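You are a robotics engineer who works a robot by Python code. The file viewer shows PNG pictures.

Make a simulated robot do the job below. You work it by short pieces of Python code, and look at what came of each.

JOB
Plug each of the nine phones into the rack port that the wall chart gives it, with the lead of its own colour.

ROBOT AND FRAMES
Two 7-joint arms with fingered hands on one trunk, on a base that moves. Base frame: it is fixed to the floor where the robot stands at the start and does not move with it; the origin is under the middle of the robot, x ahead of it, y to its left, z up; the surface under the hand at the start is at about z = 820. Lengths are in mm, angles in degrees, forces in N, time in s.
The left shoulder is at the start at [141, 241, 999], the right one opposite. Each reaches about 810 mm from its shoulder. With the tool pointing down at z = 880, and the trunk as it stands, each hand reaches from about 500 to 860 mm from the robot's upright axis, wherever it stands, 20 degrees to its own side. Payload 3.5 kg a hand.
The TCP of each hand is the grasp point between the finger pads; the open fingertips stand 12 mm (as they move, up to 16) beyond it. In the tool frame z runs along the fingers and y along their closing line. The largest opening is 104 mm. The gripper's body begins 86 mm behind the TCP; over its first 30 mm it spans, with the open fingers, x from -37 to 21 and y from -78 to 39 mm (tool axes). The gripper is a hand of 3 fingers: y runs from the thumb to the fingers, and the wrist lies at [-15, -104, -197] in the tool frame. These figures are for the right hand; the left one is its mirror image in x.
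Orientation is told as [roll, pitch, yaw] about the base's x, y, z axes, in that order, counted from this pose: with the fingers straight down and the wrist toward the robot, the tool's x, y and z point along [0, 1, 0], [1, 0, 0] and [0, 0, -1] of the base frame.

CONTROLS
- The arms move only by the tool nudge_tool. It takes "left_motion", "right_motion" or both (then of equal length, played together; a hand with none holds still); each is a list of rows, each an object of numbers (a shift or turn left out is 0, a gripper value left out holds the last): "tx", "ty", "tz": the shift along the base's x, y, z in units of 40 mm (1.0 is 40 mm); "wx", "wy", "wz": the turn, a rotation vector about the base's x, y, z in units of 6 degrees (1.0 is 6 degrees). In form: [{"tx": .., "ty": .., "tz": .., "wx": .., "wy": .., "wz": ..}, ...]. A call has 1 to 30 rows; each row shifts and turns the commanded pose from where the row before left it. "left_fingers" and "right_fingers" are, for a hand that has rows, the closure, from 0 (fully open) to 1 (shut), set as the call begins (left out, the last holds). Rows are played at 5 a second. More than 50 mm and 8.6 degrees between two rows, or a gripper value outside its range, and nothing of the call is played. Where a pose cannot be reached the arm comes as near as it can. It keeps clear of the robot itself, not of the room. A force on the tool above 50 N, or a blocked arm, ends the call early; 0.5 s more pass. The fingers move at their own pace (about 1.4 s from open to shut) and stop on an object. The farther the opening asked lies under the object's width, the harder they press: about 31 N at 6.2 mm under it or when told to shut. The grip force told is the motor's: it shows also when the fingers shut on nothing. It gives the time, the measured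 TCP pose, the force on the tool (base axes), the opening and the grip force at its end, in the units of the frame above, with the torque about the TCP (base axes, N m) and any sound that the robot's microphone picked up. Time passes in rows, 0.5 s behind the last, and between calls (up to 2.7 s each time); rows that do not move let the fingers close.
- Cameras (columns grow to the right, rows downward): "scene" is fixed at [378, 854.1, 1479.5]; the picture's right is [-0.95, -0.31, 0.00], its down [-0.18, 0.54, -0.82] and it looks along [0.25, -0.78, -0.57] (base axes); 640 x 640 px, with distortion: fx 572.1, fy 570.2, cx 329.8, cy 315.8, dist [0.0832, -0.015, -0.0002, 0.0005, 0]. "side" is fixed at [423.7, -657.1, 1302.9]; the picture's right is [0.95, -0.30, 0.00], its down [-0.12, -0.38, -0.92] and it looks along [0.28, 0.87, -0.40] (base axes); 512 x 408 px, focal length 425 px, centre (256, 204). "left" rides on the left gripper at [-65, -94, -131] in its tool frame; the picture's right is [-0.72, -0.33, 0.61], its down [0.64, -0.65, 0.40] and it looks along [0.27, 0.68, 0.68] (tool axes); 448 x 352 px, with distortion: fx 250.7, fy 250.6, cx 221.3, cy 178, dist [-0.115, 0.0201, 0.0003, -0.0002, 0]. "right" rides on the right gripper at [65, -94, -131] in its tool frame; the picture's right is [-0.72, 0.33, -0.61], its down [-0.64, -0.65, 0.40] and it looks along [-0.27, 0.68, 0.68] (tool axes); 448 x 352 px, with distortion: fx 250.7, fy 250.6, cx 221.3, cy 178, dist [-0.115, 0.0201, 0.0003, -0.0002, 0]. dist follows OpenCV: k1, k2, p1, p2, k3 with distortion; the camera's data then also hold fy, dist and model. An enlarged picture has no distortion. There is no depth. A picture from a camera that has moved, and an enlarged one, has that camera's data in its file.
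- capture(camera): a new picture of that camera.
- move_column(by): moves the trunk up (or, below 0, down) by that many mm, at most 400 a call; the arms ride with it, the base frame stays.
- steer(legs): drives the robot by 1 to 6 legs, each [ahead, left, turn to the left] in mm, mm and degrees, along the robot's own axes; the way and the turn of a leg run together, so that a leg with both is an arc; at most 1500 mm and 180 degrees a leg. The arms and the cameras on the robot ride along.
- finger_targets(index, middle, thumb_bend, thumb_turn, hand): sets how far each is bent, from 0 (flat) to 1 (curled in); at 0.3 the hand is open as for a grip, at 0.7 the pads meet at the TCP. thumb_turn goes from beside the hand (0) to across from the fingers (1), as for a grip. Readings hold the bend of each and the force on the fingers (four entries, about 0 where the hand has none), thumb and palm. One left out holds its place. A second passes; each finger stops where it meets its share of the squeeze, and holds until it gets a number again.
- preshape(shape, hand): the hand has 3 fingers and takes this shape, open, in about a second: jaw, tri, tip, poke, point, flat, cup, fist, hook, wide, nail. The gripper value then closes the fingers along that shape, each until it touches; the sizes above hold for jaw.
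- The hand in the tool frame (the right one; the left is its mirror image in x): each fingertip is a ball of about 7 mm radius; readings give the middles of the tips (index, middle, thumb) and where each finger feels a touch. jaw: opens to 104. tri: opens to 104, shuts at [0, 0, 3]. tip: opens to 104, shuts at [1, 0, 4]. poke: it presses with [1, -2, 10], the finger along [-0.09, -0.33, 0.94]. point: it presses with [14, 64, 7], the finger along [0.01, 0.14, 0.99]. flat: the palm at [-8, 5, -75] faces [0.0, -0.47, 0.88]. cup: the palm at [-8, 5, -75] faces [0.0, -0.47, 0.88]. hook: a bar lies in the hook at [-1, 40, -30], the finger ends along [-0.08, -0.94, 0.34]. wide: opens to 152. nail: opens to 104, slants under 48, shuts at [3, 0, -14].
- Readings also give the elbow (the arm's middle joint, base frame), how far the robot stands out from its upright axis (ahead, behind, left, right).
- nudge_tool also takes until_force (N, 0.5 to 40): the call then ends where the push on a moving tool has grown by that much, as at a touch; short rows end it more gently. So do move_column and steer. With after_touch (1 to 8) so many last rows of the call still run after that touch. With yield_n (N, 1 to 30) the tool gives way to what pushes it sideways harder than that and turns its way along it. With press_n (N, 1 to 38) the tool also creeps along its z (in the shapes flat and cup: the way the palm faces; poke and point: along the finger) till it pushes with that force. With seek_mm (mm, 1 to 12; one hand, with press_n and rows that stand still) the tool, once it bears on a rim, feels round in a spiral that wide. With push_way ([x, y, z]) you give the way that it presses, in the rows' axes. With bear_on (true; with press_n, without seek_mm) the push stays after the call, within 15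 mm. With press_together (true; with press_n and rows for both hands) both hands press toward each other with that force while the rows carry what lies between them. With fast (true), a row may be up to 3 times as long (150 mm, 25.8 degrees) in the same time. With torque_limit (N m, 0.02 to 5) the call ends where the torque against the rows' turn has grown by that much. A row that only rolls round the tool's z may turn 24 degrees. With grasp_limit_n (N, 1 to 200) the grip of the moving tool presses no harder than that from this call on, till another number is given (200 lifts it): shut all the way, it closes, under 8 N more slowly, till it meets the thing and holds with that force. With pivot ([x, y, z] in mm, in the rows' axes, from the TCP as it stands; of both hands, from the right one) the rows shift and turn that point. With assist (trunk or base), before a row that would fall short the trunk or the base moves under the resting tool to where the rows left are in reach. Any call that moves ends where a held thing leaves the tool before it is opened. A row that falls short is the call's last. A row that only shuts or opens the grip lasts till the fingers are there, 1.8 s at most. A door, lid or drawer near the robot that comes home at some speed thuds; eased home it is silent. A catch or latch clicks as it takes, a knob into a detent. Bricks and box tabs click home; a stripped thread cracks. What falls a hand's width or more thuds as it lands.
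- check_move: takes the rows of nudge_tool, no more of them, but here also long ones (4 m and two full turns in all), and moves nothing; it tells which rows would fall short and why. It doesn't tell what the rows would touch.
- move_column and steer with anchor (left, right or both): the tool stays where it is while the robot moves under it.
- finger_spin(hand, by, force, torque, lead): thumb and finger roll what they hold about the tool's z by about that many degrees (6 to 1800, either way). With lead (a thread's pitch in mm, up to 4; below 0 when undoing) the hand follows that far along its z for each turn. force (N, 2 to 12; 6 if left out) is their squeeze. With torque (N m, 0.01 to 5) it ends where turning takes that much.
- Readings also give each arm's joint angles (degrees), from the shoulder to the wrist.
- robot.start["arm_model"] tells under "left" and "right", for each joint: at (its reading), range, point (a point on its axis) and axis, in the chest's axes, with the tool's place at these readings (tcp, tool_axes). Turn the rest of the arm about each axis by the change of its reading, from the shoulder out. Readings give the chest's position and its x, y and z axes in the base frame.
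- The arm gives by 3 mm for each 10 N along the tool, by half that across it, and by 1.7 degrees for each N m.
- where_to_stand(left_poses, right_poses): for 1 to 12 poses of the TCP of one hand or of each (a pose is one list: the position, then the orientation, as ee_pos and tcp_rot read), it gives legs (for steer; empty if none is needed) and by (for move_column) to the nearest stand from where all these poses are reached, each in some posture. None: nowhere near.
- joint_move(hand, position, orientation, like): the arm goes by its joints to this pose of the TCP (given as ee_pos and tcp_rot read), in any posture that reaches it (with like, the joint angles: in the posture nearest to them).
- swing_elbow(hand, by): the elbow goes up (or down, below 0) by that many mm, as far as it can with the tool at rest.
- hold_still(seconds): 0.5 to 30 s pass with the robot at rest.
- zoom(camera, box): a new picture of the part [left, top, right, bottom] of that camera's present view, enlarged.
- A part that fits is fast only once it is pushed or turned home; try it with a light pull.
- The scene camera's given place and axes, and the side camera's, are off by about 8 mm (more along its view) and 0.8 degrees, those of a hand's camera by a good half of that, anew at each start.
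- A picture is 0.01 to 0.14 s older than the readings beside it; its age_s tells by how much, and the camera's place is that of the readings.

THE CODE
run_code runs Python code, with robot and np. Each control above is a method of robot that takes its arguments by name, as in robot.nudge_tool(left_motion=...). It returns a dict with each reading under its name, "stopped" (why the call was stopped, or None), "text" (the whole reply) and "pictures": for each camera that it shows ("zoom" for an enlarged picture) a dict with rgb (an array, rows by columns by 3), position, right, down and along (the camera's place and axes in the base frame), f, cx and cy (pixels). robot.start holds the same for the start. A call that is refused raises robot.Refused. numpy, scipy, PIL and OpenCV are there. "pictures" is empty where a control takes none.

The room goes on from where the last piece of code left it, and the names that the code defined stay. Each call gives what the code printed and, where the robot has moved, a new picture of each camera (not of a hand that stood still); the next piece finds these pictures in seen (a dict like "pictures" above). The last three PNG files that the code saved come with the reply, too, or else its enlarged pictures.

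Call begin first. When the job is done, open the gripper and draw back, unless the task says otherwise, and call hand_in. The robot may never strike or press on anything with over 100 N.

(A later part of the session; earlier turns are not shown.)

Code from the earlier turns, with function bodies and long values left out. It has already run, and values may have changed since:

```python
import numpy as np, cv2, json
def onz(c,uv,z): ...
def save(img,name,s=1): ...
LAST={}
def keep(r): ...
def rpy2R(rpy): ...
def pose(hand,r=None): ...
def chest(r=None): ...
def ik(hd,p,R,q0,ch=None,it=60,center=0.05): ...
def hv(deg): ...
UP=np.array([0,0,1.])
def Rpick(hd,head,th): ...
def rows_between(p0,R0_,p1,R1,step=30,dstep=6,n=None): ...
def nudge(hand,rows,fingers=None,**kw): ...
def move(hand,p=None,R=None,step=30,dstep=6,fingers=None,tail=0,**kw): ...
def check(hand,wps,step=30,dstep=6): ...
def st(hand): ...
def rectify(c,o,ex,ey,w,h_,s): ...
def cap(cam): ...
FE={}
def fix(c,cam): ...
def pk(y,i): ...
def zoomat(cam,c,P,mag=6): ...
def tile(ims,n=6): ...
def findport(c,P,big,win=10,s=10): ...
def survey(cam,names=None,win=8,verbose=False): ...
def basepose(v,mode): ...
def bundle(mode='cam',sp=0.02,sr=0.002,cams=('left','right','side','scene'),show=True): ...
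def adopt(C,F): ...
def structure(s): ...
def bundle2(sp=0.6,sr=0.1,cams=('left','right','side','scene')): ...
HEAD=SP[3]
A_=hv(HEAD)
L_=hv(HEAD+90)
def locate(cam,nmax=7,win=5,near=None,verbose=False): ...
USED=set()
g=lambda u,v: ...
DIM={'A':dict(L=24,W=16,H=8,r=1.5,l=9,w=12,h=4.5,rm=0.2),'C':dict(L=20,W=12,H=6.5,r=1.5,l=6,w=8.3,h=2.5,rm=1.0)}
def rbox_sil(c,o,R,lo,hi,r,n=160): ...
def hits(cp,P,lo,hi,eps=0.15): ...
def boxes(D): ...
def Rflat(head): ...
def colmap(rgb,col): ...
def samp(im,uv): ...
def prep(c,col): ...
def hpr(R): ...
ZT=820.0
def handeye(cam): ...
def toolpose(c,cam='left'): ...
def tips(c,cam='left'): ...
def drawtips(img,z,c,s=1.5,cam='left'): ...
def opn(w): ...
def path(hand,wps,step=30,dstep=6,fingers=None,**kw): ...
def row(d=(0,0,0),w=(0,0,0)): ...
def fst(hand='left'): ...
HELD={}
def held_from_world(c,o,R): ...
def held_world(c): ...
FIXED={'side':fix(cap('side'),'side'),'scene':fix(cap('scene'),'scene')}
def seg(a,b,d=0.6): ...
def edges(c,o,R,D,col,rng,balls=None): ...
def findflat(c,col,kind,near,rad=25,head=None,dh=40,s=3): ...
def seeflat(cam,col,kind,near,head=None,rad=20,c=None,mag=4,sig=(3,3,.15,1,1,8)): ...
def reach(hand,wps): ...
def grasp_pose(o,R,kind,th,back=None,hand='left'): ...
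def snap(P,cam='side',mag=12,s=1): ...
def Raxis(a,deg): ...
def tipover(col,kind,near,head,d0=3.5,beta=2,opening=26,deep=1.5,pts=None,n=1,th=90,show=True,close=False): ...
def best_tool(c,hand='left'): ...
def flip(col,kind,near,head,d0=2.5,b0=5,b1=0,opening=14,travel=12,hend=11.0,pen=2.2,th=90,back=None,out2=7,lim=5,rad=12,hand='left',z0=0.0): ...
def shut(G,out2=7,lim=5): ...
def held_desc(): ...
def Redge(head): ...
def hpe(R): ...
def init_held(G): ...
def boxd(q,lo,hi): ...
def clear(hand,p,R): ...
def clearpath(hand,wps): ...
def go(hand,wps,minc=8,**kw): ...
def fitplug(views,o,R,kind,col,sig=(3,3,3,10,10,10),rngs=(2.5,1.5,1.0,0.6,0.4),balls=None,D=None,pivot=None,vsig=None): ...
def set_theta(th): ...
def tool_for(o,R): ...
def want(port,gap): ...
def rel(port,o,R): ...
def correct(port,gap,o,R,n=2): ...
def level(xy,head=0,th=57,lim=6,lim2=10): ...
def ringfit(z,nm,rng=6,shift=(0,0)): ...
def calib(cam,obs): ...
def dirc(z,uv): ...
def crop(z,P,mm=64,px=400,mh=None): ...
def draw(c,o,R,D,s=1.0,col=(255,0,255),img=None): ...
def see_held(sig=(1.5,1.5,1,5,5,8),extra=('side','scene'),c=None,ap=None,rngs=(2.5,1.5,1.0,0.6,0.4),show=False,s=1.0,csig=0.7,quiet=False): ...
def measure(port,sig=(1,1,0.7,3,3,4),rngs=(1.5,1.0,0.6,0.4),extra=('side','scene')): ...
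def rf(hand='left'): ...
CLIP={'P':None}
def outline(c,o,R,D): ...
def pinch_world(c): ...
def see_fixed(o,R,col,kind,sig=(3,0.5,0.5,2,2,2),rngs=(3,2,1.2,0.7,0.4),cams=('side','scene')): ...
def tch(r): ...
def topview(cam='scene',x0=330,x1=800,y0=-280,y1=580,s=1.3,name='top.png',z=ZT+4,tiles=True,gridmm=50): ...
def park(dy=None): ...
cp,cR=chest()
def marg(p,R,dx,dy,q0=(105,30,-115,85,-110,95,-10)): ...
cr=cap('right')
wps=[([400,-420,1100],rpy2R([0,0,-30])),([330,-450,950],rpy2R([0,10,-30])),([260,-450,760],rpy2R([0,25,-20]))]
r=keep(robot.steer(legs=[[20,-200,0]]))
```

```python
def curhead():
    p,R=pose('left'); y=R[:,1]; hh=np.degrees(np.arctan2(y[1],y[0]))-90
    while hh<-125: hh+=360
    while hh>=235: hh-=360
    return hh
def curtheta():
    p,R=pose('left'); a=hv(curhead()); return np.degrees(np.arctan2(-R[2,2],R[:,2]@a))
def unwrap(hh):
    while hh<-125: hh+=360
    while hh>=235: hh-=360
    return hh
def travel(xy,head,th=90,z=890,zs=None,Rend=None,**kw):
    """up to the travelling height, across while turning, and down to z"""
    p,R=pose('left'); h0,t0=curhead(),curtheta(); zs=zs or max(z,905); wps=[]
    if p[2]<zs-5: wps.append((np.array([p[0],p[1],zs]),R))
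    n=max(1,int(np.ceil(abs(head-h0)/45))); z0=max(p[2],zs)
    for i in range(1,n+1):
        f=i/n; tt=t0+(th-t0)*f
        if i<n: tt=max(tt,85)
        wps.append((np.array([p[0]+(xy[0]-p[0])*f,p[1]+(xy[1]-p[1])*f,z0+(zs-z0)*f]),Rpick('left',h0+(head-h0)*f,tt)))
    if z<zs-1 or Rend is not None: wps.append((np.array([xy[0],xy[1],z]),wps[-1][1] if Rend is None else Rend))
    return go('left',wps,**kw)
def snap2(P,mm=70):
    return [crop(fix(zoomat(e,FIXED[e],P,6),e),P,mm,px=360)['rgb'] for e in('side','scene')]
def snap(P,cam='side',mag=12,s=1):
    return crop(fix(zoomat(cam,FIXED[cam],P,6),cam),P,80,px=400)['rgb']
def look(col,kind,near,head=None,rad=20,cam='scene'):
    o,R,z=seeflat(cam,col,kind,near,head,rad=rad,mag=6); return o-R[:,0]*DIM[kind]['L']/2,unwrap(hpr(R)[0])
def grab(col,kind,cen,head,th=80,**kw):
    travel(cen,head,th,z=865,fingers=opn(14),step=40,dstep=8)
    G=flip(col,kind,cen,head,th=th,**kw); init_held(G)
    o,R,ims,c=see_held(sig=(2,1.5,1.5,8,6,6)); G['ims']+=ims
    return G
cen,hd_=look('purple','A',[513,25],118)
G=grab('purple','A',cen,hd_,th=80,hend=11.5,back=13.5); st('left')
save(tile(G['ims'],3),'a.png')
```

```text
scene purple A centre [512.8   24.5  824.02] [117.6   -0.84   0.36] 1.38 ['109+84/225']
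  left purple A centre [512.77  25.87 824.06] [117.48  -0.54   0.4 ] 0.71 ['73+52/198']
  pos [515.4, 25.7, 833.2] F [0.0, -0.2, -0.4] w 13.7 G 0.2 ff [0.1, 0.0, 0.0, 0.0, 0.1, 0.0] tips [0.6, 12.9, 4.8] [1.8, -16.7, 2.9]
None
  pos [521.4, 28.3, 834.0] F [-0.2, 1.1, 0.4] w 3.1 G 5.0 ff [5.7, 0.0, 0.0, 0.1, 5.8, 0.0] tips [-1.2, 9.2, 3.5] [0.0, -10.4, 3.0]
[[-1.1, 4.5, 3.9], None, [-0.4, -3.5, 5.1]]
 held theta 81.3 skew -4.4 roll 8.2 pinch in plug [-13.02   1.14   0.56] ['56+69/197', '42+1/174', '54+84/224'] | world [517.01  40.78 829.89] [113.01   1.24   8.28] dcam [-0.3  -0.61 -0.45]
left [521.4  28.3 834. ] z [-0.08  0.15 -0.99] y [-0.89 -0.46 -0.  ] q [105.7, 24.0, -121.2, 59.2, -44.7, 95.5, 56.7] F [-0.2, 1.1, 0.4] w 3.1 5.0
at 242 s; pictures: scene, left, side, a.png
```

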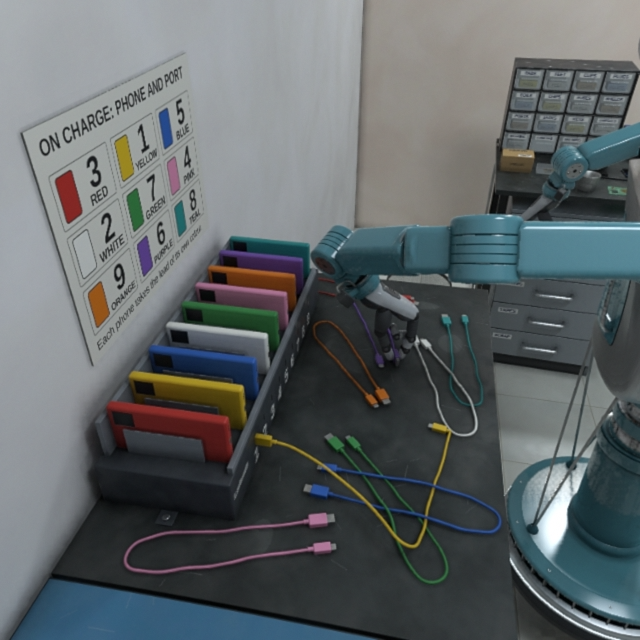

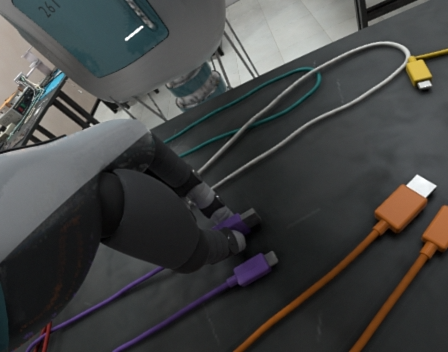

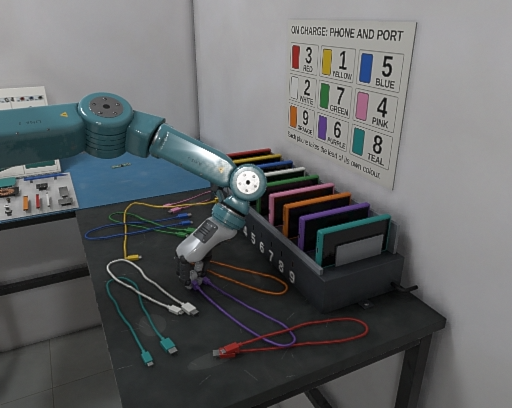

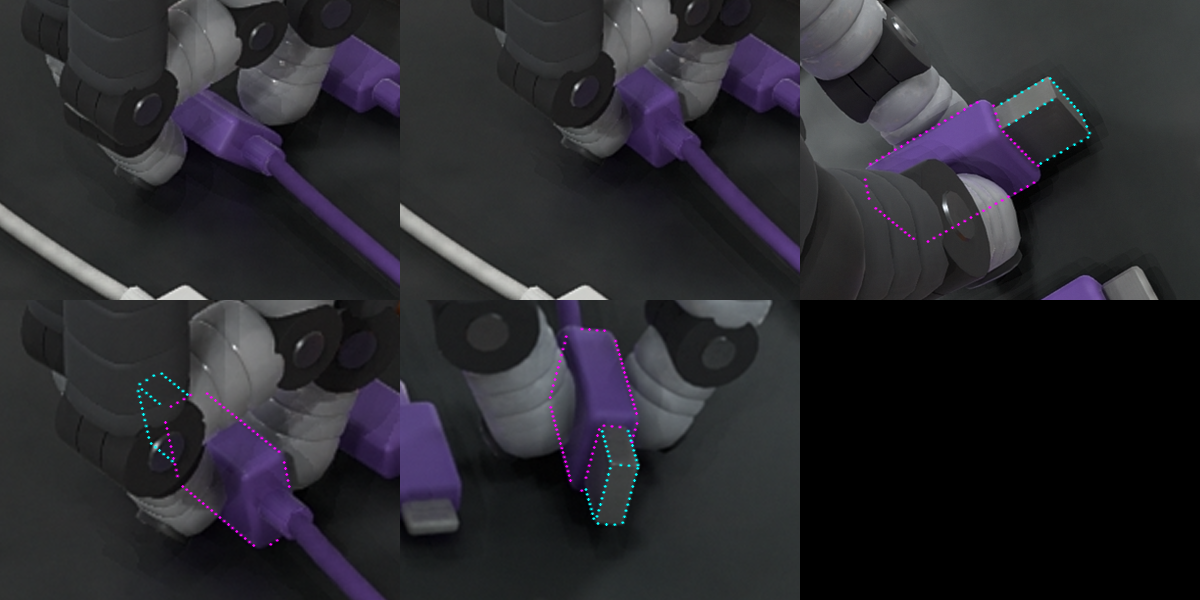

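```python
def carry(wps,lim=8,step=20):
    """wps: (x,y,z,head) at the present lean"""
    th=curtheta(); return go('left',[([x,y,z],Rpick('left',hh,th)) for x,y,z,hh in wps],step=step,fingers=1,grasp_limit_n=lim)
def standoff(port,gap=15,pre=30):
    CLIP['P']=None
    o,R,ims,c=see_held(sig=(1.5,1.5,1,6,8,8))
    p,Rt=tool_for(*want(port,gap)); print(' end clearance',clear('left',*tool_for(*want(port,-5.5))))
    go('left',[(p-A_*pre,Rt),(p,Rt)],step=15)
    o,R,im1,t,e=measure(port,sig=(1.5,1.5,1,5,6,6),rngs=(3,2,1.5,1,0.6,0.4)); return o,R,ims+im1,t,e
nudge('left',[row(UP*8)]*3)
carry([(505,65,900,112),(520,115,905,70),(570,115,895,35),(600,105,880,15)]); fst()
o,R_,ims,t,e=standoff('6'); st('left')
save(tile(ims,3),'a.png')
```

```text
SHORT [-2.1  3.4  2.3] [-0.41 -0.01  0.2 ]
  pos [602.1, 101.6, 877.7] F [1.1, -0.9, -0.5] w 0.4 G 7.7 ff [8.4, 0.0, 0.0, 0.1, 8.4, 0.0] tips [-1.2, 7.9, 5.1] [0.0, -10.4, 3.0]
 held theta 81.8 skew -2.9 roll 8.2 pinch in plug [-12.88   1.26   0.11] ['64+65/197', '35+43/184', '46+58/185'] | world [615.27 105.25 873.68] [11.92  1.78  7.83] dcam [ 0.36  0.57 -0.11]
 end clearance (7.1, 'thMCP', 'rack')
 held theta 81.7 skew -2.9 roll 8.0 pinch in plug [-12.84   1.25   0.11] ['58+49/197', '34+36/183', '60+69/184'] | world [664.87 108.37 869.16] [ 8.32 -0.15  0.07] dcam [ 0.62 -0.53 -0.81]
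  >> tip vs port (in,left,up) [-16.06   0.39   1.5 ] turn (roll,pitch down,yaw) [-0.07  0.15  0.15]
left [652.9 107.  875.1] z [ 0.12  0.16 -0.98] y [-0.19  0.97  0.14] q [111.8, 15.7, -128.1, 60.8, -97.2, 95.9, -34.9] F [-0.6, -0.4, 0.3] w 0.4 8.1
at 249 s; pictures: scene, left, side, a.png
```

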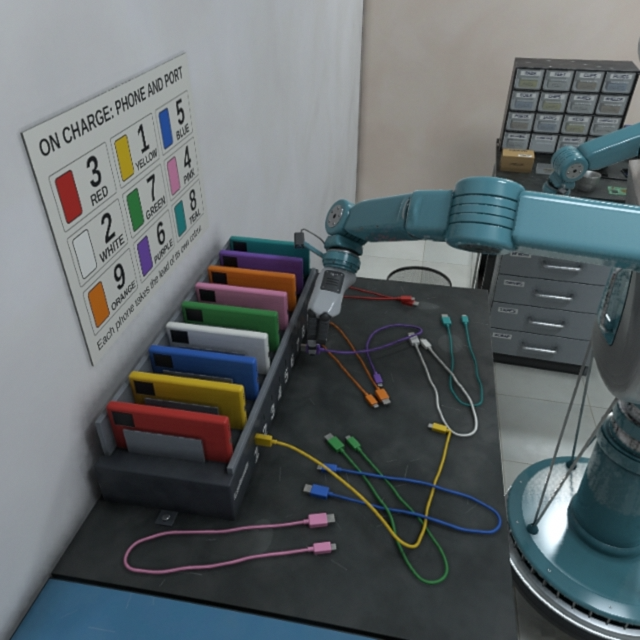

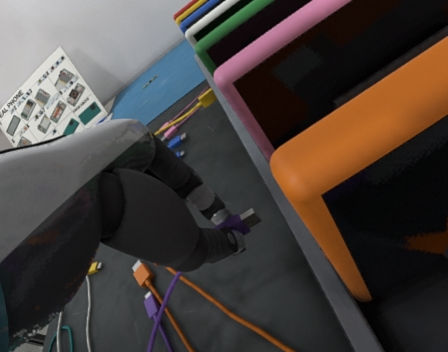

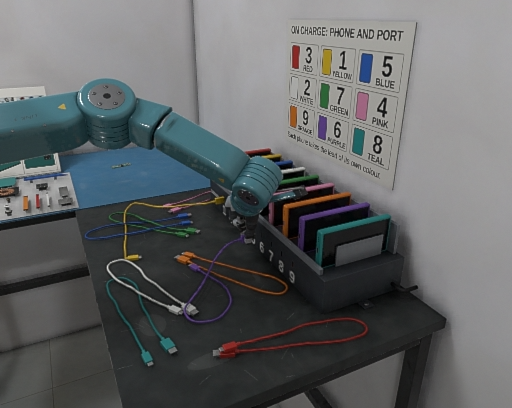

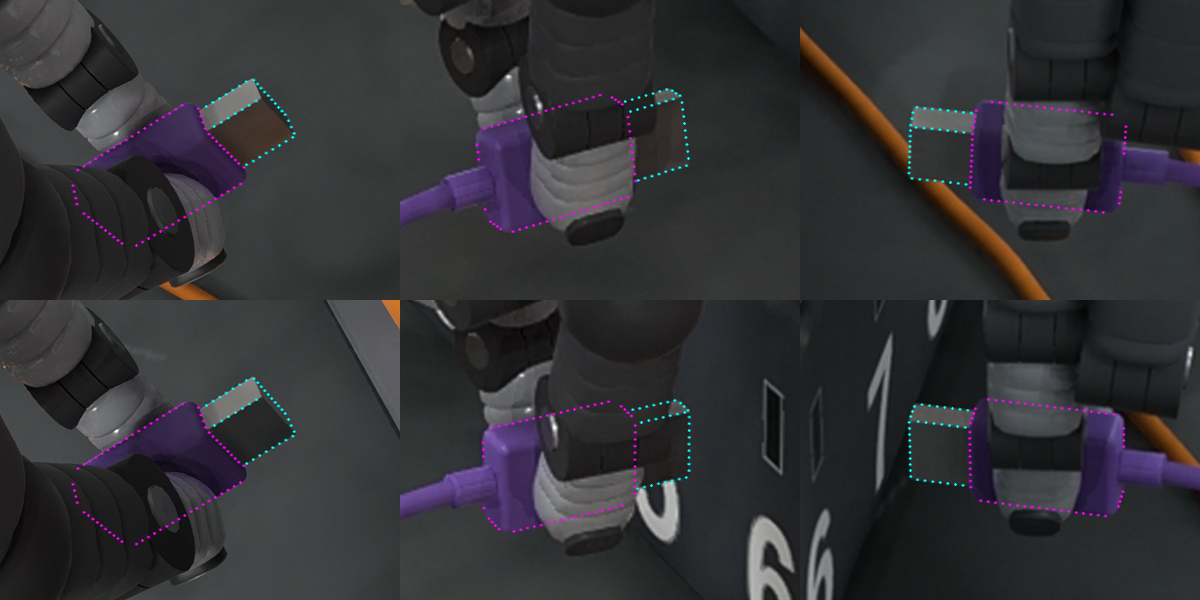

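```python
def heard(r): return [l for l in r['text'].split('\n') if 'heard' in l]
def approach(port,o,R,lim=10):
    nudge('left',[{}],fingers=1,grasp_limit_n=lim)
    correct(port,5,o,R); o,R,ims,t,e=measure(port)
    for k in range(3):
        correct(port,2,o,R); o,R,ims,t,e=measure(port)
        if np.abs(t[1:]).max()<0.6 and np.abs(e).max()<1.5: break
    return o,R,ims,t,e
def enter(port,t,depth,F=7):
    CLIP['P']=FE[port]; d=depth-t[0]; n=int(np.ceil(d/1.5))
    r=keep(robot.nudge_tool(left_motion=[row(-L_*t[1]-UP*t[2])]+[row(A_*d/n)]*n,until_force=F)); print(' enter: F',rf(),'stop' if r['stopped'] else '',heard(r))
    return measure(port,sig=(3,1,0.7,4,4,4),rngs=(3.5,2.5,1.5,1,0.6,0.4))
def home(port,o,R,F=13,lim=8):
    col,kind=HELD['col'],HELD['kind']; D=DIM[kind]; CLIP['P']=FE[port]
    back=max(0,-rf()[0])*0.25
    nudge('left',[row(-A_*back),{}],fingers=opn(15))
    c=fix(cap('left'),'left'); pw=pinch_world(c); pw=pw+(pose('left')[0]-toolpose(c)[0])/2
    tail=o-R[:,0]*(D['L']+5); axis=FE[port]+A_*((tail-FE[port])@A_); tgt=(tail+axis)/2
    nudge('left',[row((tgt-pw)/3)]*3+[{}])
    o,R,im0=see_fixed(o,R,col,kind,sig=(1.5,0.5,0.5,3,3,3)); t,e=rel(port,o,R); print('released',t,e)
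    if t[0]<1.5 or np.abs(e).max()>9: return o,R,im0,False
    nudge('left',[{}]*3,fingers=1,grasp_limit_n=lim); f0=-rf()[0]
    d=D['l']+0.3-t[0]+4.5; n=int(np.ceil(d)); 
    r=keep(robot.nudge_tool(left_motion=[row(A_*d/n+(axis-tgt)/n)]*n,until_force=max(4,F-f0))); print(' home: f0',round(f0,1),'F',rf(),'stop' if r['stopped'] else '',heard(r))
    o,R,im1=see_fixed(FE[port].copy(),Redge(HEAD),col,kind); t,e=rel(port,o,R); print('pushed',t,e)
    return o,R,im0+im1,bool(t[0]>D['l']-0.4)
def leave(port):
    col,kind=HELD['col'],HELD['kind']
    nudge('left',[row(-A_*2),row(-A_*1),{}],fingers=opn(16))
    nudge('left',[row(-A_*5+UP*10)]*2+[row(-A_*12+UP*20)]*3,until_force=4)
    USED.add(port); o,R,im=see_fixed(FE[port].copy(),Redge(HEAD),col,kind); print('left alone',*rel(port,o,R)); CLIP['P']=None
    return im
o,R_,im0,t,e=approach('6',o,R_)
o,R_,im1,t,e=enter('6',t,8.0)
save(tile(im0+im1,3),'a.png')
```

```text
held theta 82.4 skew -6.6 roll 7.1 pinch in plug [-12.99   1.25   0.22] ['12+2/220', '29+21/184', '37+64/183'] | world [676.63 108.29 868.11] [ 4.41  0.1  -0.91] dcam [0.02 0.13 0.06]
  >> tip vs port (in,left,up) [-4.45 -2.04  0.5 ] turn (roll,pitch down,yaw) [ 0.91 -0.13 -3.76]
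 held theta 82.4 skew -5.8 roll 6.9 pinch in plug [-13.47   0.88  -0.15] ['0+0/220', '35+14/182', '57+64/184'] | world [678.32 111.06 867.2 ] [ 8.91  0.39 -0.21] dcam [ 0.29 -0.32  0.18]
  >> tip vs port (in,left,up) [-2.36  1.25 -0.36] turn (roll,pitch down,yaw) [ 0.22 -0.39  0.75]
 held theta 82.8 skew -4.0 roll 5.9 pinch in plug [-14.06   0.3    0.09] ['0+0/220', '39+24/181', '59+57/184'] | world [679.74 110.42 867.91] [ 9.87  0.43 -0.88] dcam [0.25 0.33 0.29]
  >> tip vs port (in,left,up) [-1.05  0.58  0.36] turn (roll,pitch down,yaw) [ 0.88 -0.42  1.71]
 held theta 83.2 skew -5.0 roll 7.9 pinch in plug [-12.9    1.04   0.31] ['0+0/220', '36+17/183', '53+53/183'] | world [678.75 110.   867.43] [7.05 0.49 1.71] dcam [-0.6   0.13 -0.35]
  >> tip vs port (in,left,up) [-2.09 -0.19 -0.12] turn (roll,pitch down,yaw) [-1.72 -0.47 -1.13]
 enter: F [-2.84 -0.8  -0.3 ] stop []
 held theta 82.1 skew -5.2 roll 8.0 pinch in plug [-14.08   0.84   0.31] ['0+0/150', '39+0/135', '45+17/135'] | world [685.28 111.16 868.21] [ 7.09 -0.93  1.87] dcam [0.06 0.02 0.07]
  >> tip vs port (in,left,up) [4.54 0.04 0.41] turn (roll,pitch down,yaw) [-1.87  0.95 -1.06]
at 255 s; pictures: scene, left, side, a.png
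```

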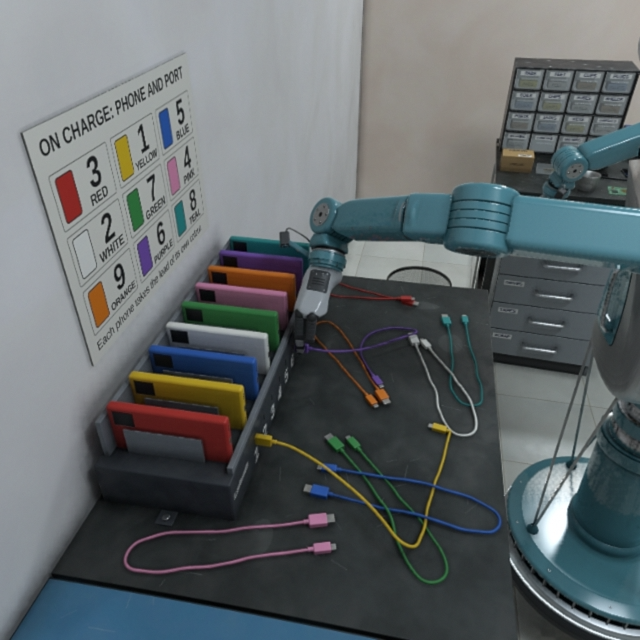

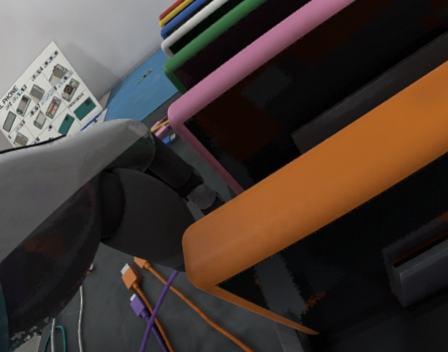

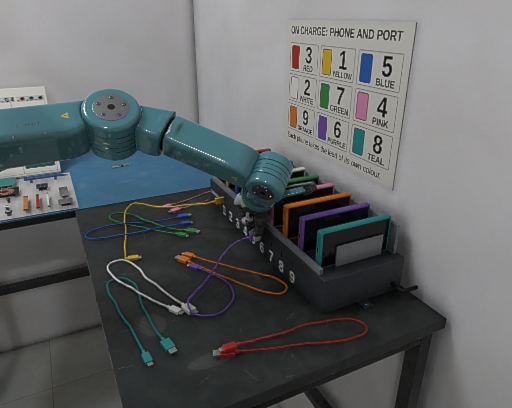

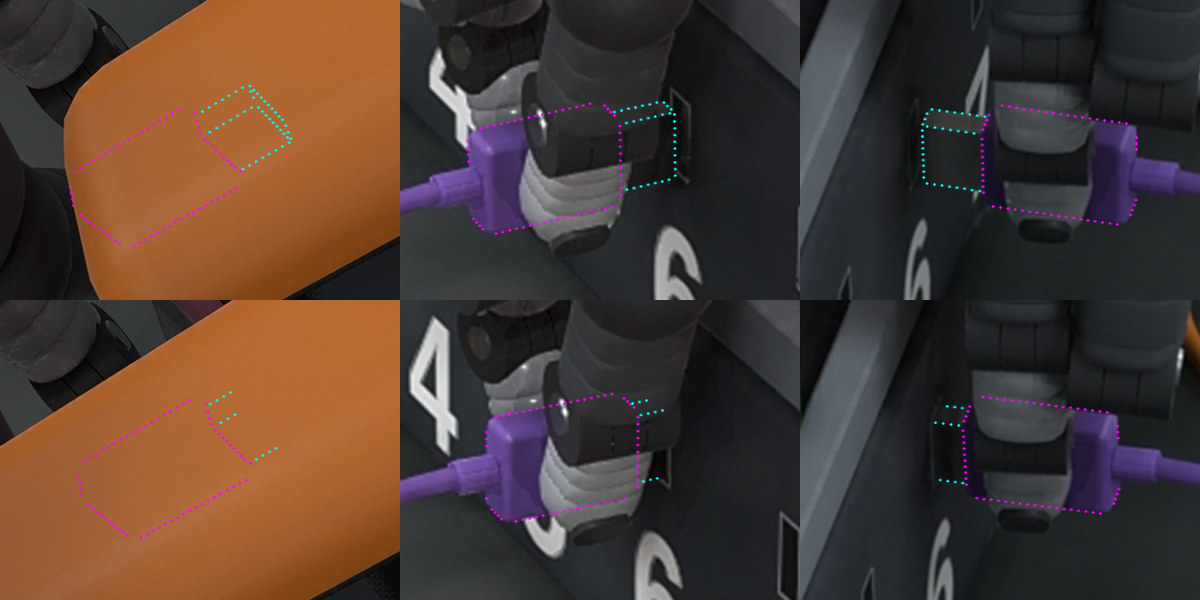

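```python
o,R_,ims,ok=home('6',o,R_); print(ok)
if ok: ims+=leave('6'); park()
save(tile(ims,3),'a.png')
if ok: _=topview()
```

```text
fixed ['30+21/137', '75+17/138'] released [ 4.35 -0.02 -0.11] [ 1.26 -4.07 -0.95]
 home: f0 2.6 F [-1.17  0.27  0.9 ] stop []
 fixed ['65+3/121', '72+6/122'] pushed [ 7.25 -0.08  0.19] [ 1.88 -2.9  -1.  ]
False
at 262 s; pictures: scene, left, side, a.png
```

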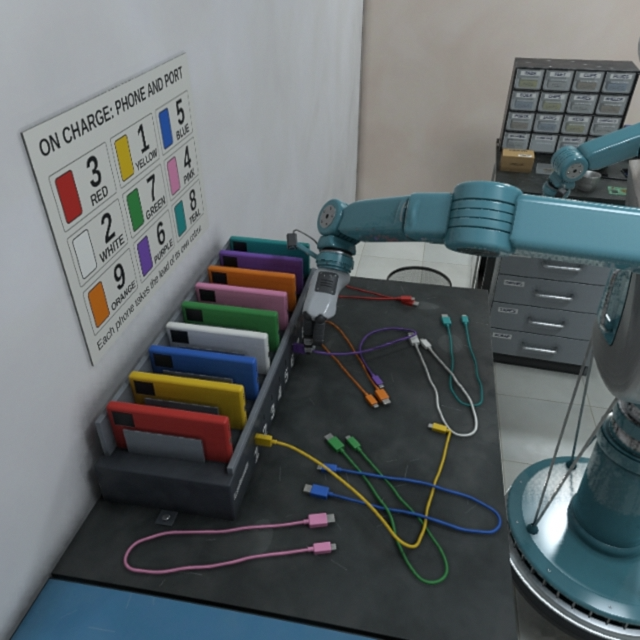

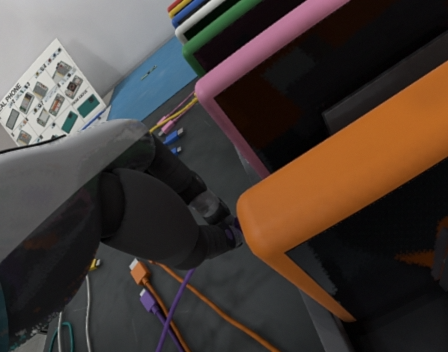

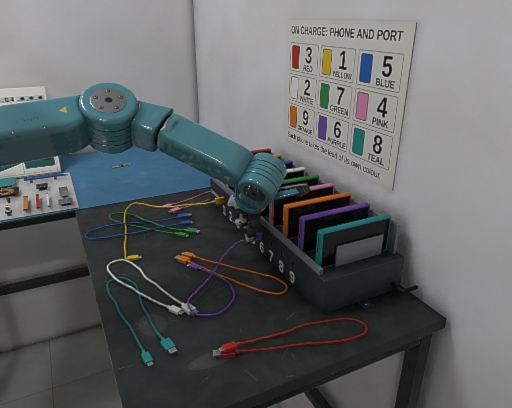

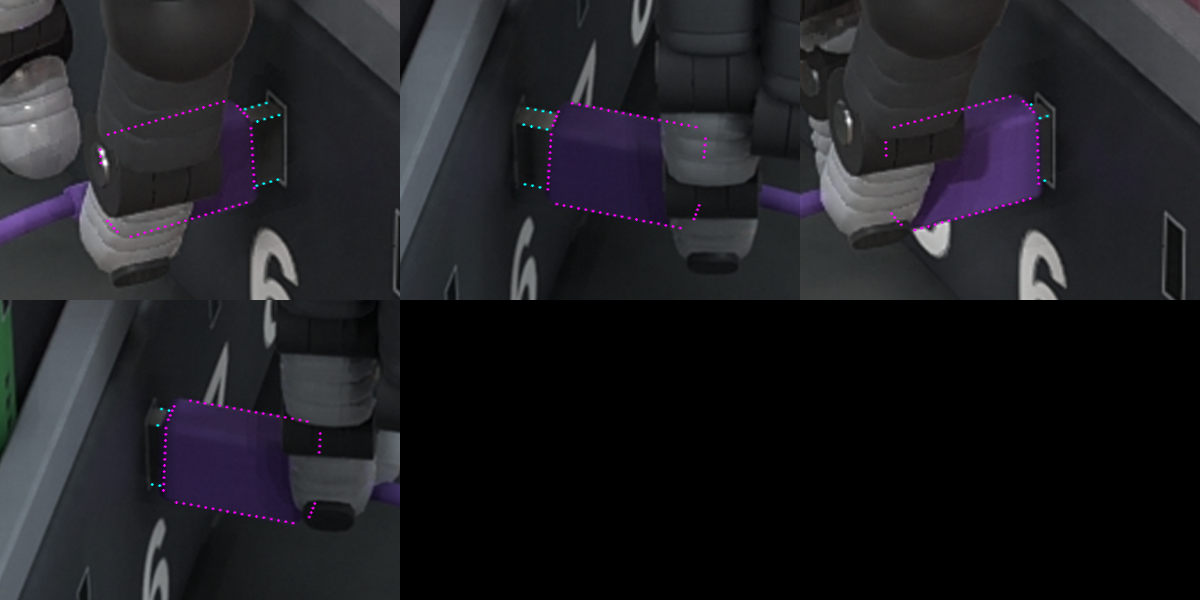

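```python
def push(port,t,F=19,extra=5.5):
    col,kind=HELD['col'],HELD['kind']; D=DIM[kind]; f0=-rf()[0]
    d=D['l']+0.3-t[0]+extra; n=int(np.ceil(d))
    r=keep(robot.nudge_tool(left_motion=[row(A_*d/n)]*n,until_force=max(4,F-f0))); print(' push: f0',round(f0,1),'F',rf(),'stop' if r['stopped'] else '',heard(r))
    o,R,im1=see_fixed(FE[port].copy(),Redge(HEAD),col,kind); t,e=rel(port,o,R); print('pushed',t,e)
    return o,R,im1,bool(t[0]>D['l']-0.4)
o,R_,ims,ok=push('6',rel('6',o,R_)[0]); fst()
if ok: ims+=leave('6'); park()
save(tile(ims,4),'a.png')
if ok: _=topview()
```

```text
push: f0 1.2 F [-11.95   0.5    1.7 ]  ['heard: snap']
 fixed ['63+0/114', '72+0/114'] pushed [10.34 -0.36  0.43] [ 1.9  -3.63 -1.87]
  pos [661.9, 108.7, 871.2] F [-11.9, -1.2, 1.7] w 0.0 G 7.7 ff [13.2, 0.1, 0.0, 0.0, 0.0, 0.0] tips [-2.3, 2.8, 4.0] [0.5, -5.1, 2.2]
 fixed ['73+0/115', '88+0/114'] left alone [ 9.97 -0.47  0.41] [ 0.78 -2.44 -2.94]
at 271 s; pictures: scene, left, side, a.png, top.png
```

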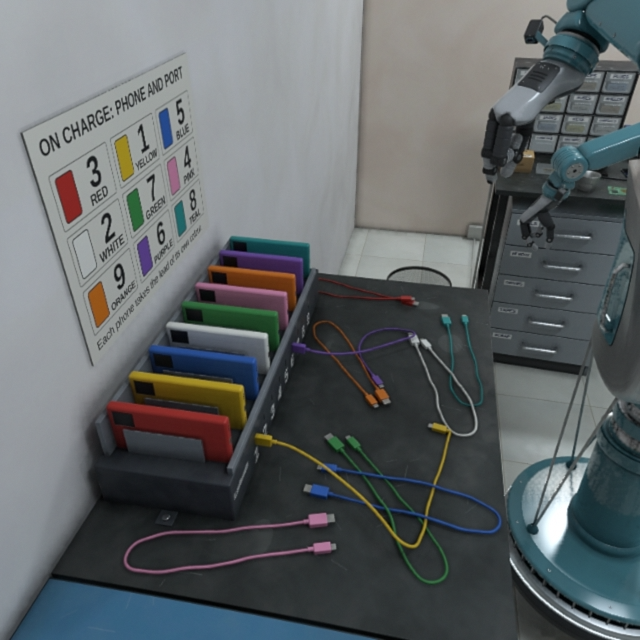

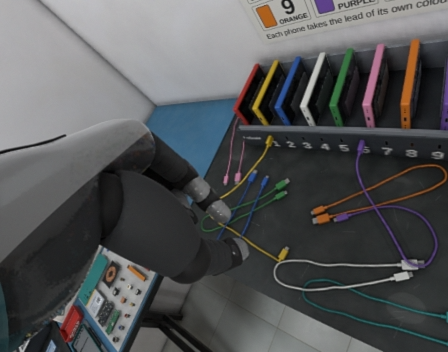

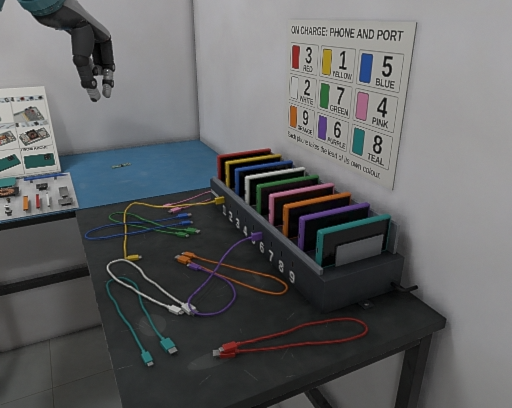

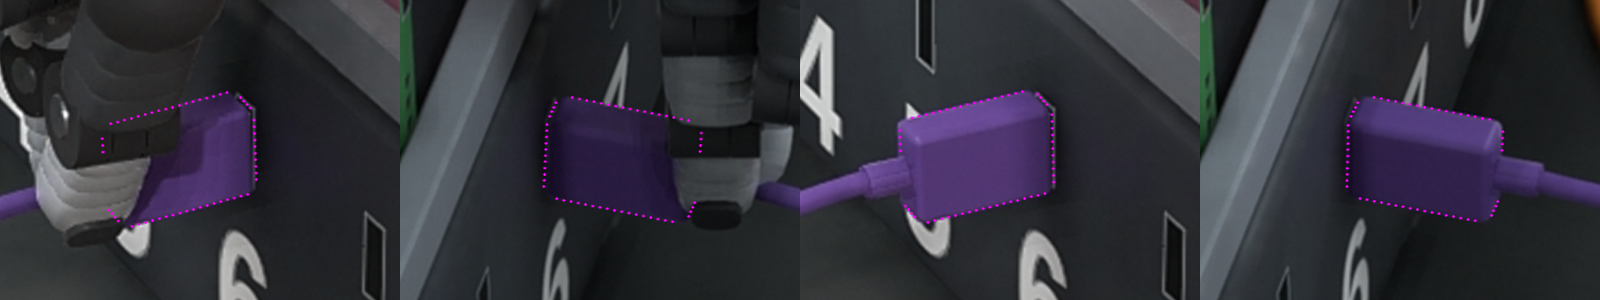

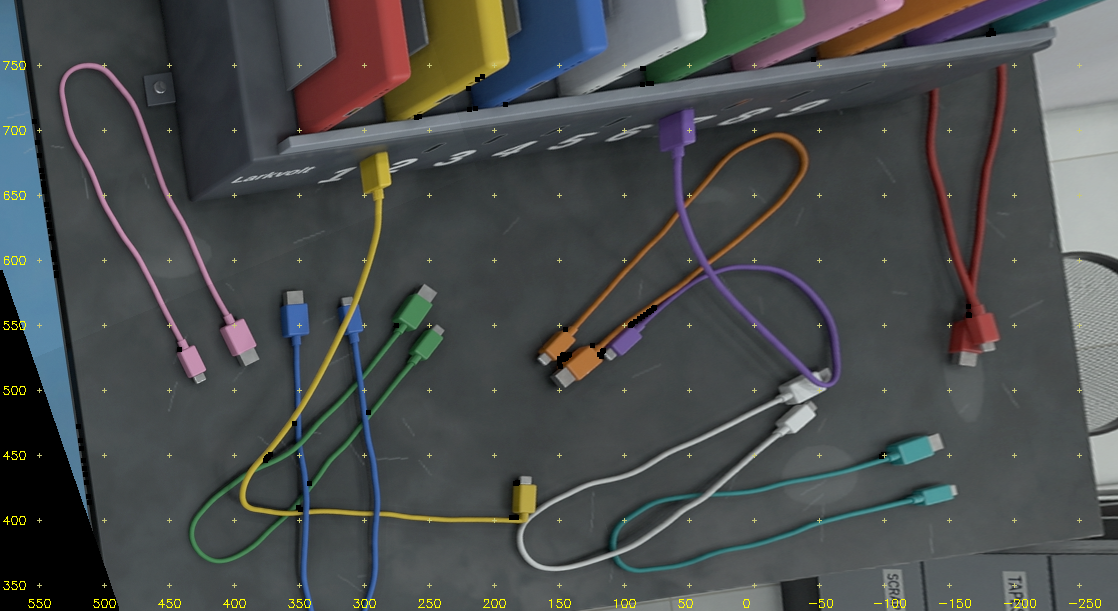

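```python
def drag(col,kind,cen,head,way,hh=None,F=3,deep=1.2,opening=None,back=None,off=0):
    """way: list of (x,y,turn) for the plug's middle; the nearly shut tips ride on its top edges"""
    D=DIM[kind]; hh=head if hh is None else hh; opening=(1 if kind=='C' else 4.5) if opening is None else opening
    travel(cen,hh,90,z=856,fingers=opn(opening+8),step=40,dstep=8); nudge('left',[{}]*2,fingers=opn(opening),grasp_limit_n=5)
    c=fix(cap('left'),'left'); o,Rp,z=seeflat('left',col,kind,cen,head,rad=8,c=c); a=Rp[:,0]; m=o-a*(D['L']/2 if back is None else back)+Rp[:,1]*off
    pb,Rc,pc=best_tool(c); T=pc+Rc@np.array([0,-0.6,0]); d=m-T; d[2]=ZT+D['H']+13.5-pb[2]
    nudge('left',[row(d/2)]*2+[{}])
    keep(robot.nudge_tool(left_motion=[row((0,0,-1))]*12,until_force=F)); fst(); print('  ',LAST.get('left_touch'))
    ims=[snap(m,'scene')]; rows=[row((0,0,-deep))]; last=np.array([cen[0],cen[1],0.]); lt=0
    for x,y,tn in way:
        q=np.array([x,y,0.]); n=max(1,int(np.ceil(max(np.linalg.norm(q-last)/8,abs(tn-lt)/5)))); rows+=[row((q-last)/n,(0,0,(tn-lt)/n))]*n; last=q; lt=tn
    while rows:
        r=nudge('left',rows[:30]); rows=rows[30:]
    fst(); m2=np.array([last[0],last[1],ZT+4]); ims.append(snap(m2,'scene'))
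    nudge('left',[row(UP*4),row(UP*10),row(UP*12)]); ims.append(snap(m2,'scene'))
    return ims
cen,hd_=look('purple','C',[537,97],130,rad=10)
ims=drag('purple','C',cen,hd_,[(500,75,0)])
save(tile(ims,3),'a.png')
```

```text
scene purple C centre [536.89 100.56 823.5 ] [132.84  -0.74   0.54] 1.37 ['54+29/130']
  left purple C centre [537.02  99.62 823.5 ] [125.65  -0.21  -0.01] 1.15 ['11+21/128']
  pos [536.3, 99.8, 838.1] F [0.5, -0.3, 0.1] w 0.0 G 4.7 ff [0.0, 0.0, 0.0, 0.1, 0.0, 0.1] tips [-1.3, 4.4, 3.5] [0.4, -5.5, 3.2]
   [[-4.4, 2.2, 1.9], None, None]
  pos [499.3, 74.2, 838.2] F [1.2, 0.6, 3.6] w 0.0 G 5.1 ff [0.0, 0.1, 0.0, 0.1, 0.1, 0.0] tips [-2.0, 3.1, 4.8] [0.2, -7.4, 2.8]
at 284 s; pictures: scene, left, side, a.png
```

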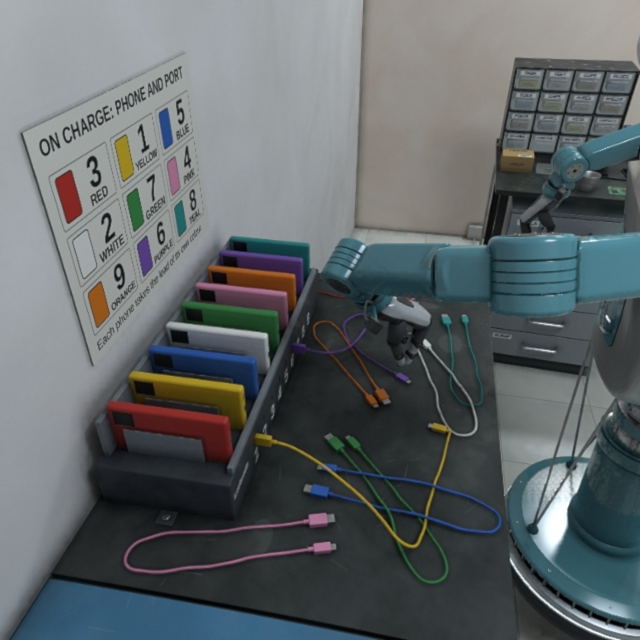

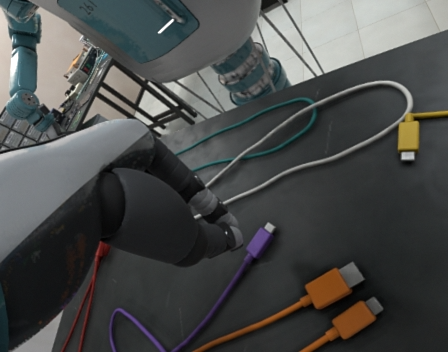

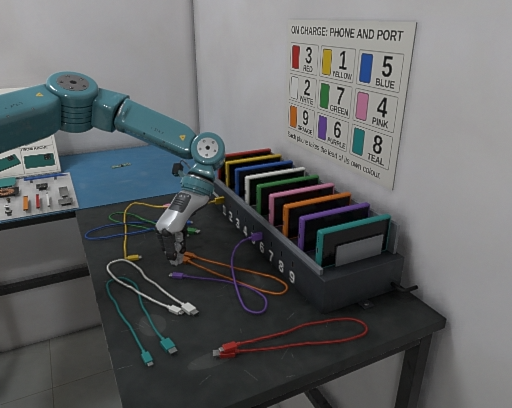

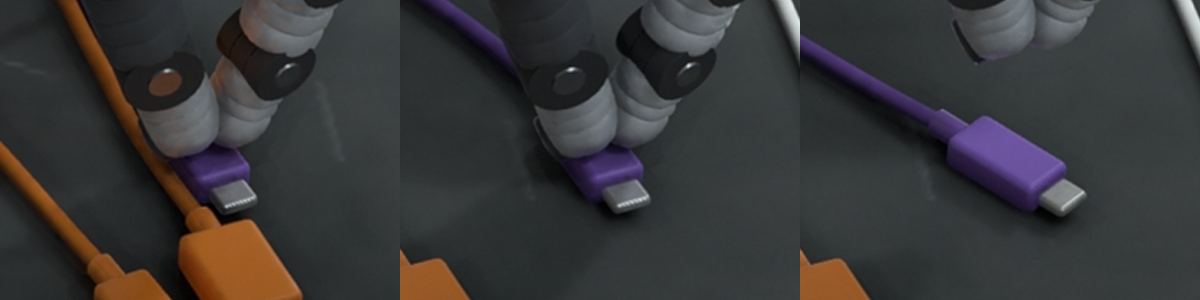

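```python
CP=dict(opening=11,d0=2.2,b0=4,b1=-1,hend=10.0,travel=11,out2=5.5)
o,R_,z=seeflat('left','purple','C',[495,77],150,rad=15); cen=o-R_[:,0]*11; hd_=unwrap(hpr(R_)[0])
def snap(P,cam='scene',mag=12,s=1):
    return crop(fix(zoomat(cam,FIXED[cam],P,6),cam),P,80,px=400)['rgb']
G=grab('purple','C',cen,hd_,th=90,**CP); st('left')
save(tile(G['ims'],3),'a.png')
```

```text
left purple C centre [498.37  78.98 823.56] [153.34  -0.06   0.45] 1.37 ['88+29/126']
  left purple C centre [498.89  79.29 823.52] [153.15   0.02   0.13] 0.87 ['54+27/128']
  pos [498.2, 81.2, 833.9] F [1.3, 0.5, 1.2] w 11.0 G 0.0 ff [0.0, 0.0, 0.1, 0.0, 0.1, 0.1] tips [-1.5, 13.0, 4.7] [-0.6, -13.5, 4.0]
None
  pos [501.2, 84.2, 835.2] F [0.0, -0.3, 2.9] w 6.3 G 5.0 ff [4.0, 0.1, 0.0, 0.1, 3.0, 0.0] tips [-1.0, 9.7, 4.2] [-0.3, -8.9, 1.7]
[[-1.7, 5.7, 7.0], None, [0.0, -5.5, 5.8]]
 held theta 86.8 skew 1.4 roll 28.7 pinch in plug [-10.47   5.52   1.81] ['13+19/127', '10+2/115', '12+21/129'] | world [491.89  90.26 826.51] [154.75  -2.92  27.67] dcam [-0.84 -0.29  0.06]
left [501.2  84.2 835.2] z [-0.01 -0.01 -1.  ] y [-0.45 -0.89  0.02] q [112.6, 51.6, -123.6, 82.0, -38.9, 71.9, 74.6] F [0.0, -0.3, 2.9] w 6.3 5.0
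at 290 s; pictures: scene, left, side, a.png
```

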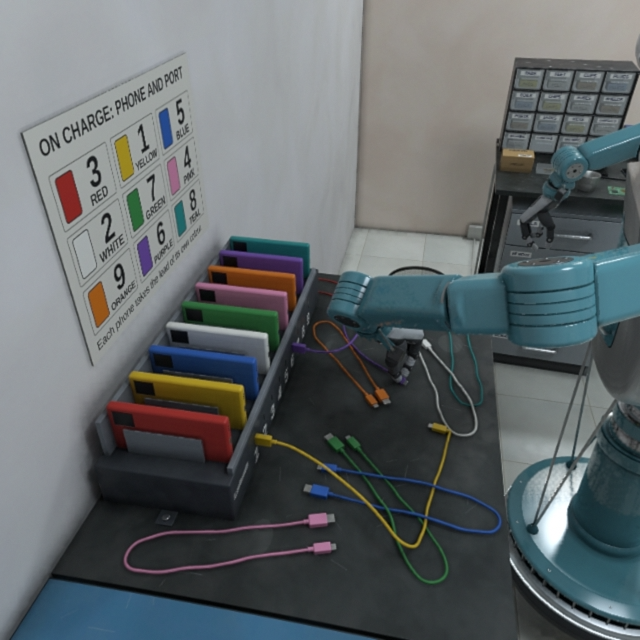

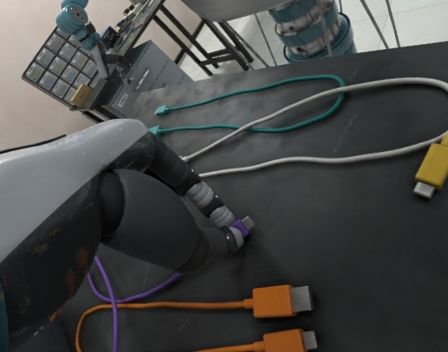

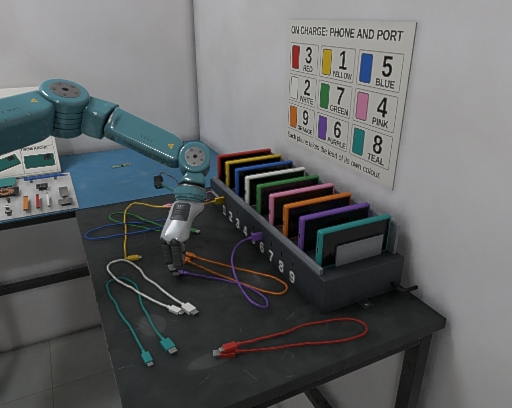

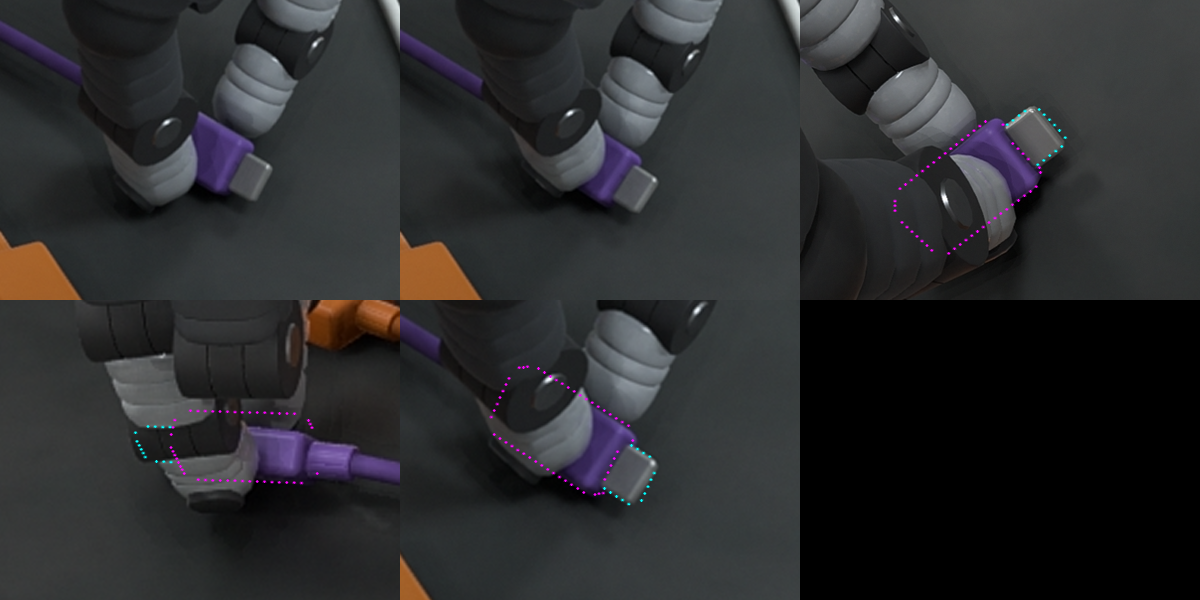

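```python
def tilt(G,phis=(0,25,45,65,88)):
    """roll of the plug about its near bottom edge (0 flat, 90 upright), from three cameras"""
    D=DIM[G['kind']]; c=fix(cap('left'),'left'); m=G['cen']+G['u']*4
    vs=[fix(zoomat('left',c,m,4.5),'left')]+[fix(zoomat(e,FIXED[e],m,6),e) for e in('side','scene')]
    T=tips(c); Rt=toolpose(c)[1]; balls=[(T[0],7),(T[2],8.5),(T[2]+Rt@np.array([0,-5,-7]),9),(T[2]+Rt@np.array([0,-10,-14]),10.5)]
    a=G['a']; head=np.degrees(np.arctan2(a[1],a[0])); piv=G['cen']+G['u']*D['W']/2; piv[2]=ZT; o0=G['cen']+a*G['back']; o0[2]=ZT+D['H']/2; best=None
    for ph in phis:
        Q=Raxis(a,ph); o,R,info=fitplug(vs,piv+Q@(o0-piv),Q@Rflat(head),G['kind'],G['col'],sig=(1.5,2,2,10,3,5),rngs=(3,2,1,0.5),balls=balls,vsig=[0.7,0.15,0.15])
        n=sum(int(s_.split('+')[0])+int(s_.split('+')[1].split('/')[0]) for s_ in info)
        if best is None or n>best[0]: best=(n,o,R,fitplug.T.copy(),info)
    n,o,R,TT,info=best; ph=hpr(R)[2]; e=o+R@np.array([-G['back'],-D['W']/2,-D['H']/2])
    print('  tilt %.0f'%ph,info,'pivot moved',round((e-piv)@G['u'],1),'z',round(e[2]-ZT,1),'thumb',round((T[2]+TT[0]-e)@G['u'],1),round(T[2][2]+TT[0][2]-ZT,1),'index',round((T[0]+TT[0]-e)@G['u'],1),round(T[0][2]+TT[0][2]-ZT,1))
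    return ph,o,R,[draw(crop(v,m),o-t_,R,D) for v,t_ in zip(vs,TT)]
def flip(col,kind,near,head,d0=2.5,b0=5,b1=0,opening=14,travel=12,hend=11.0,pen=2.2,th=90,back=None,out2=7,lim=5,rad=12,hand='left',z0=0.0,ex=2.5,known=None):
    D=DIM[kind]; p,_=pose(hand)
    if p[2]<848: nudge(hand,[row((0,0,(852-p[2])/2))]*2)
    a=hv(head); R=Raxis(a,-b0)@Rpick(hand,head,th)
    move(hand,np.array([near[0],near[1],849])-R@np.array([0,0,3.5]),R,fingers=opn(opening),tail=2)
    c=fix(cap(hand),hand); o,Rp,zy=seeflat(hand,col,kind,near,head,rad=rad,c=c)
    if abs((hpr(Rp)[0]-head+180)%360-180)>12: raise RuntimeError('heading differs')
    head=hpr(Rp)[0]; a=hv(head); u=-np.cross(UP,a); back=D['L']/2 if back is None else back; cen=o-a*back
    pb,Rc,pc=best_tool(c,hand); tb=np.array([0,-(opening/2+7.8),3.2]); T=pc+Rc@tb; T[2]+=pb[2]-pc[2]
    R=Raxis(a,-b0)@Rpick(hand,head,th); h0=D['H']+7.8-pen
    tgt=cen+u*(D['W']/2-d0); tgt[2]=ZT+h0+z0
    W=[(tgt+UP*6,R,3),(tgt+UP*2,R,1),(tgt,R,2)]
    for f in (0.2,0.4,0.6,0.8,1.0):
        W.append((tgt+u*travel*f+UP*(hend-h0)*f**ex,Raxis(a,-(b0+(b1-b0)*f))@Rpick(hand,head,th),1))
    rows=[];p0,R0_=T-Rc@tb,Rc
    for q,Rq,n in W:
        p1=q-Rq@tb; rows+=rows_between(p0,R0_,p1,Rq,n=n); p0,R0_=p1,Rq
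    r=nudge(hand,rows); fst(hand); print(r.get(hand+'_touch'))
    G=dict(cen=cen,u=u,a=a,ims=[],kind=kind,col=col,back=back,hand=hand)
    if out2 is not None: G['ims'].append(snap(cen)); shut(G,out2,lim)
    return G
def letgo(w=20):
    nudge('left',[{}]*2,fingers=opn(w)); nudge('left',[row(UP*9)]*2)
letgo()
o,R_,z=seeflat('left','purple','C',[498,80],150,rad=15); cen=o-R_[:,0]*11; hd_=unwrap(hpr(R_)[0])
G=flip('purple','C',cen,hd_,opening=11,d0=2.5,b0=4,b1=0,hend=8.3,travel=11.5,out2=None,ex=3)
ph,o,R_,ims=tilt(G); save(tile(ims,3),'a.png')
```

```text
left purple C centre [500.89  83.96 823.53] [151.97  -0.01   0.49] 1.02 ['59+25/127']
  left purple C centre [500.49  82.13 823.54] [152.27   0.09   0.32] 0.93 ['57+27/128']
  pos [500.9, 85.2, 833.0] F [0.2, 1.4, 4.7] w 10.0 G 0.0 ff [0.8, 0.1, 0.0, 0.1, 3.8, 0.1] tips [-0.8, 12.4, 3.3] [0.5, -14.6, 3.3]
[[-4.0, 12.7, 11.9], None, [-3.1, -18.0, 11.7]]
  tilt 51 ['56+28/128', '19+10/114', '44+26/128'] pivot moved -2.2 z -0.3 thumb 12.3 9.7 index -14.7 9.7
at 296 s; pictures: scene, left, side, a.png
```

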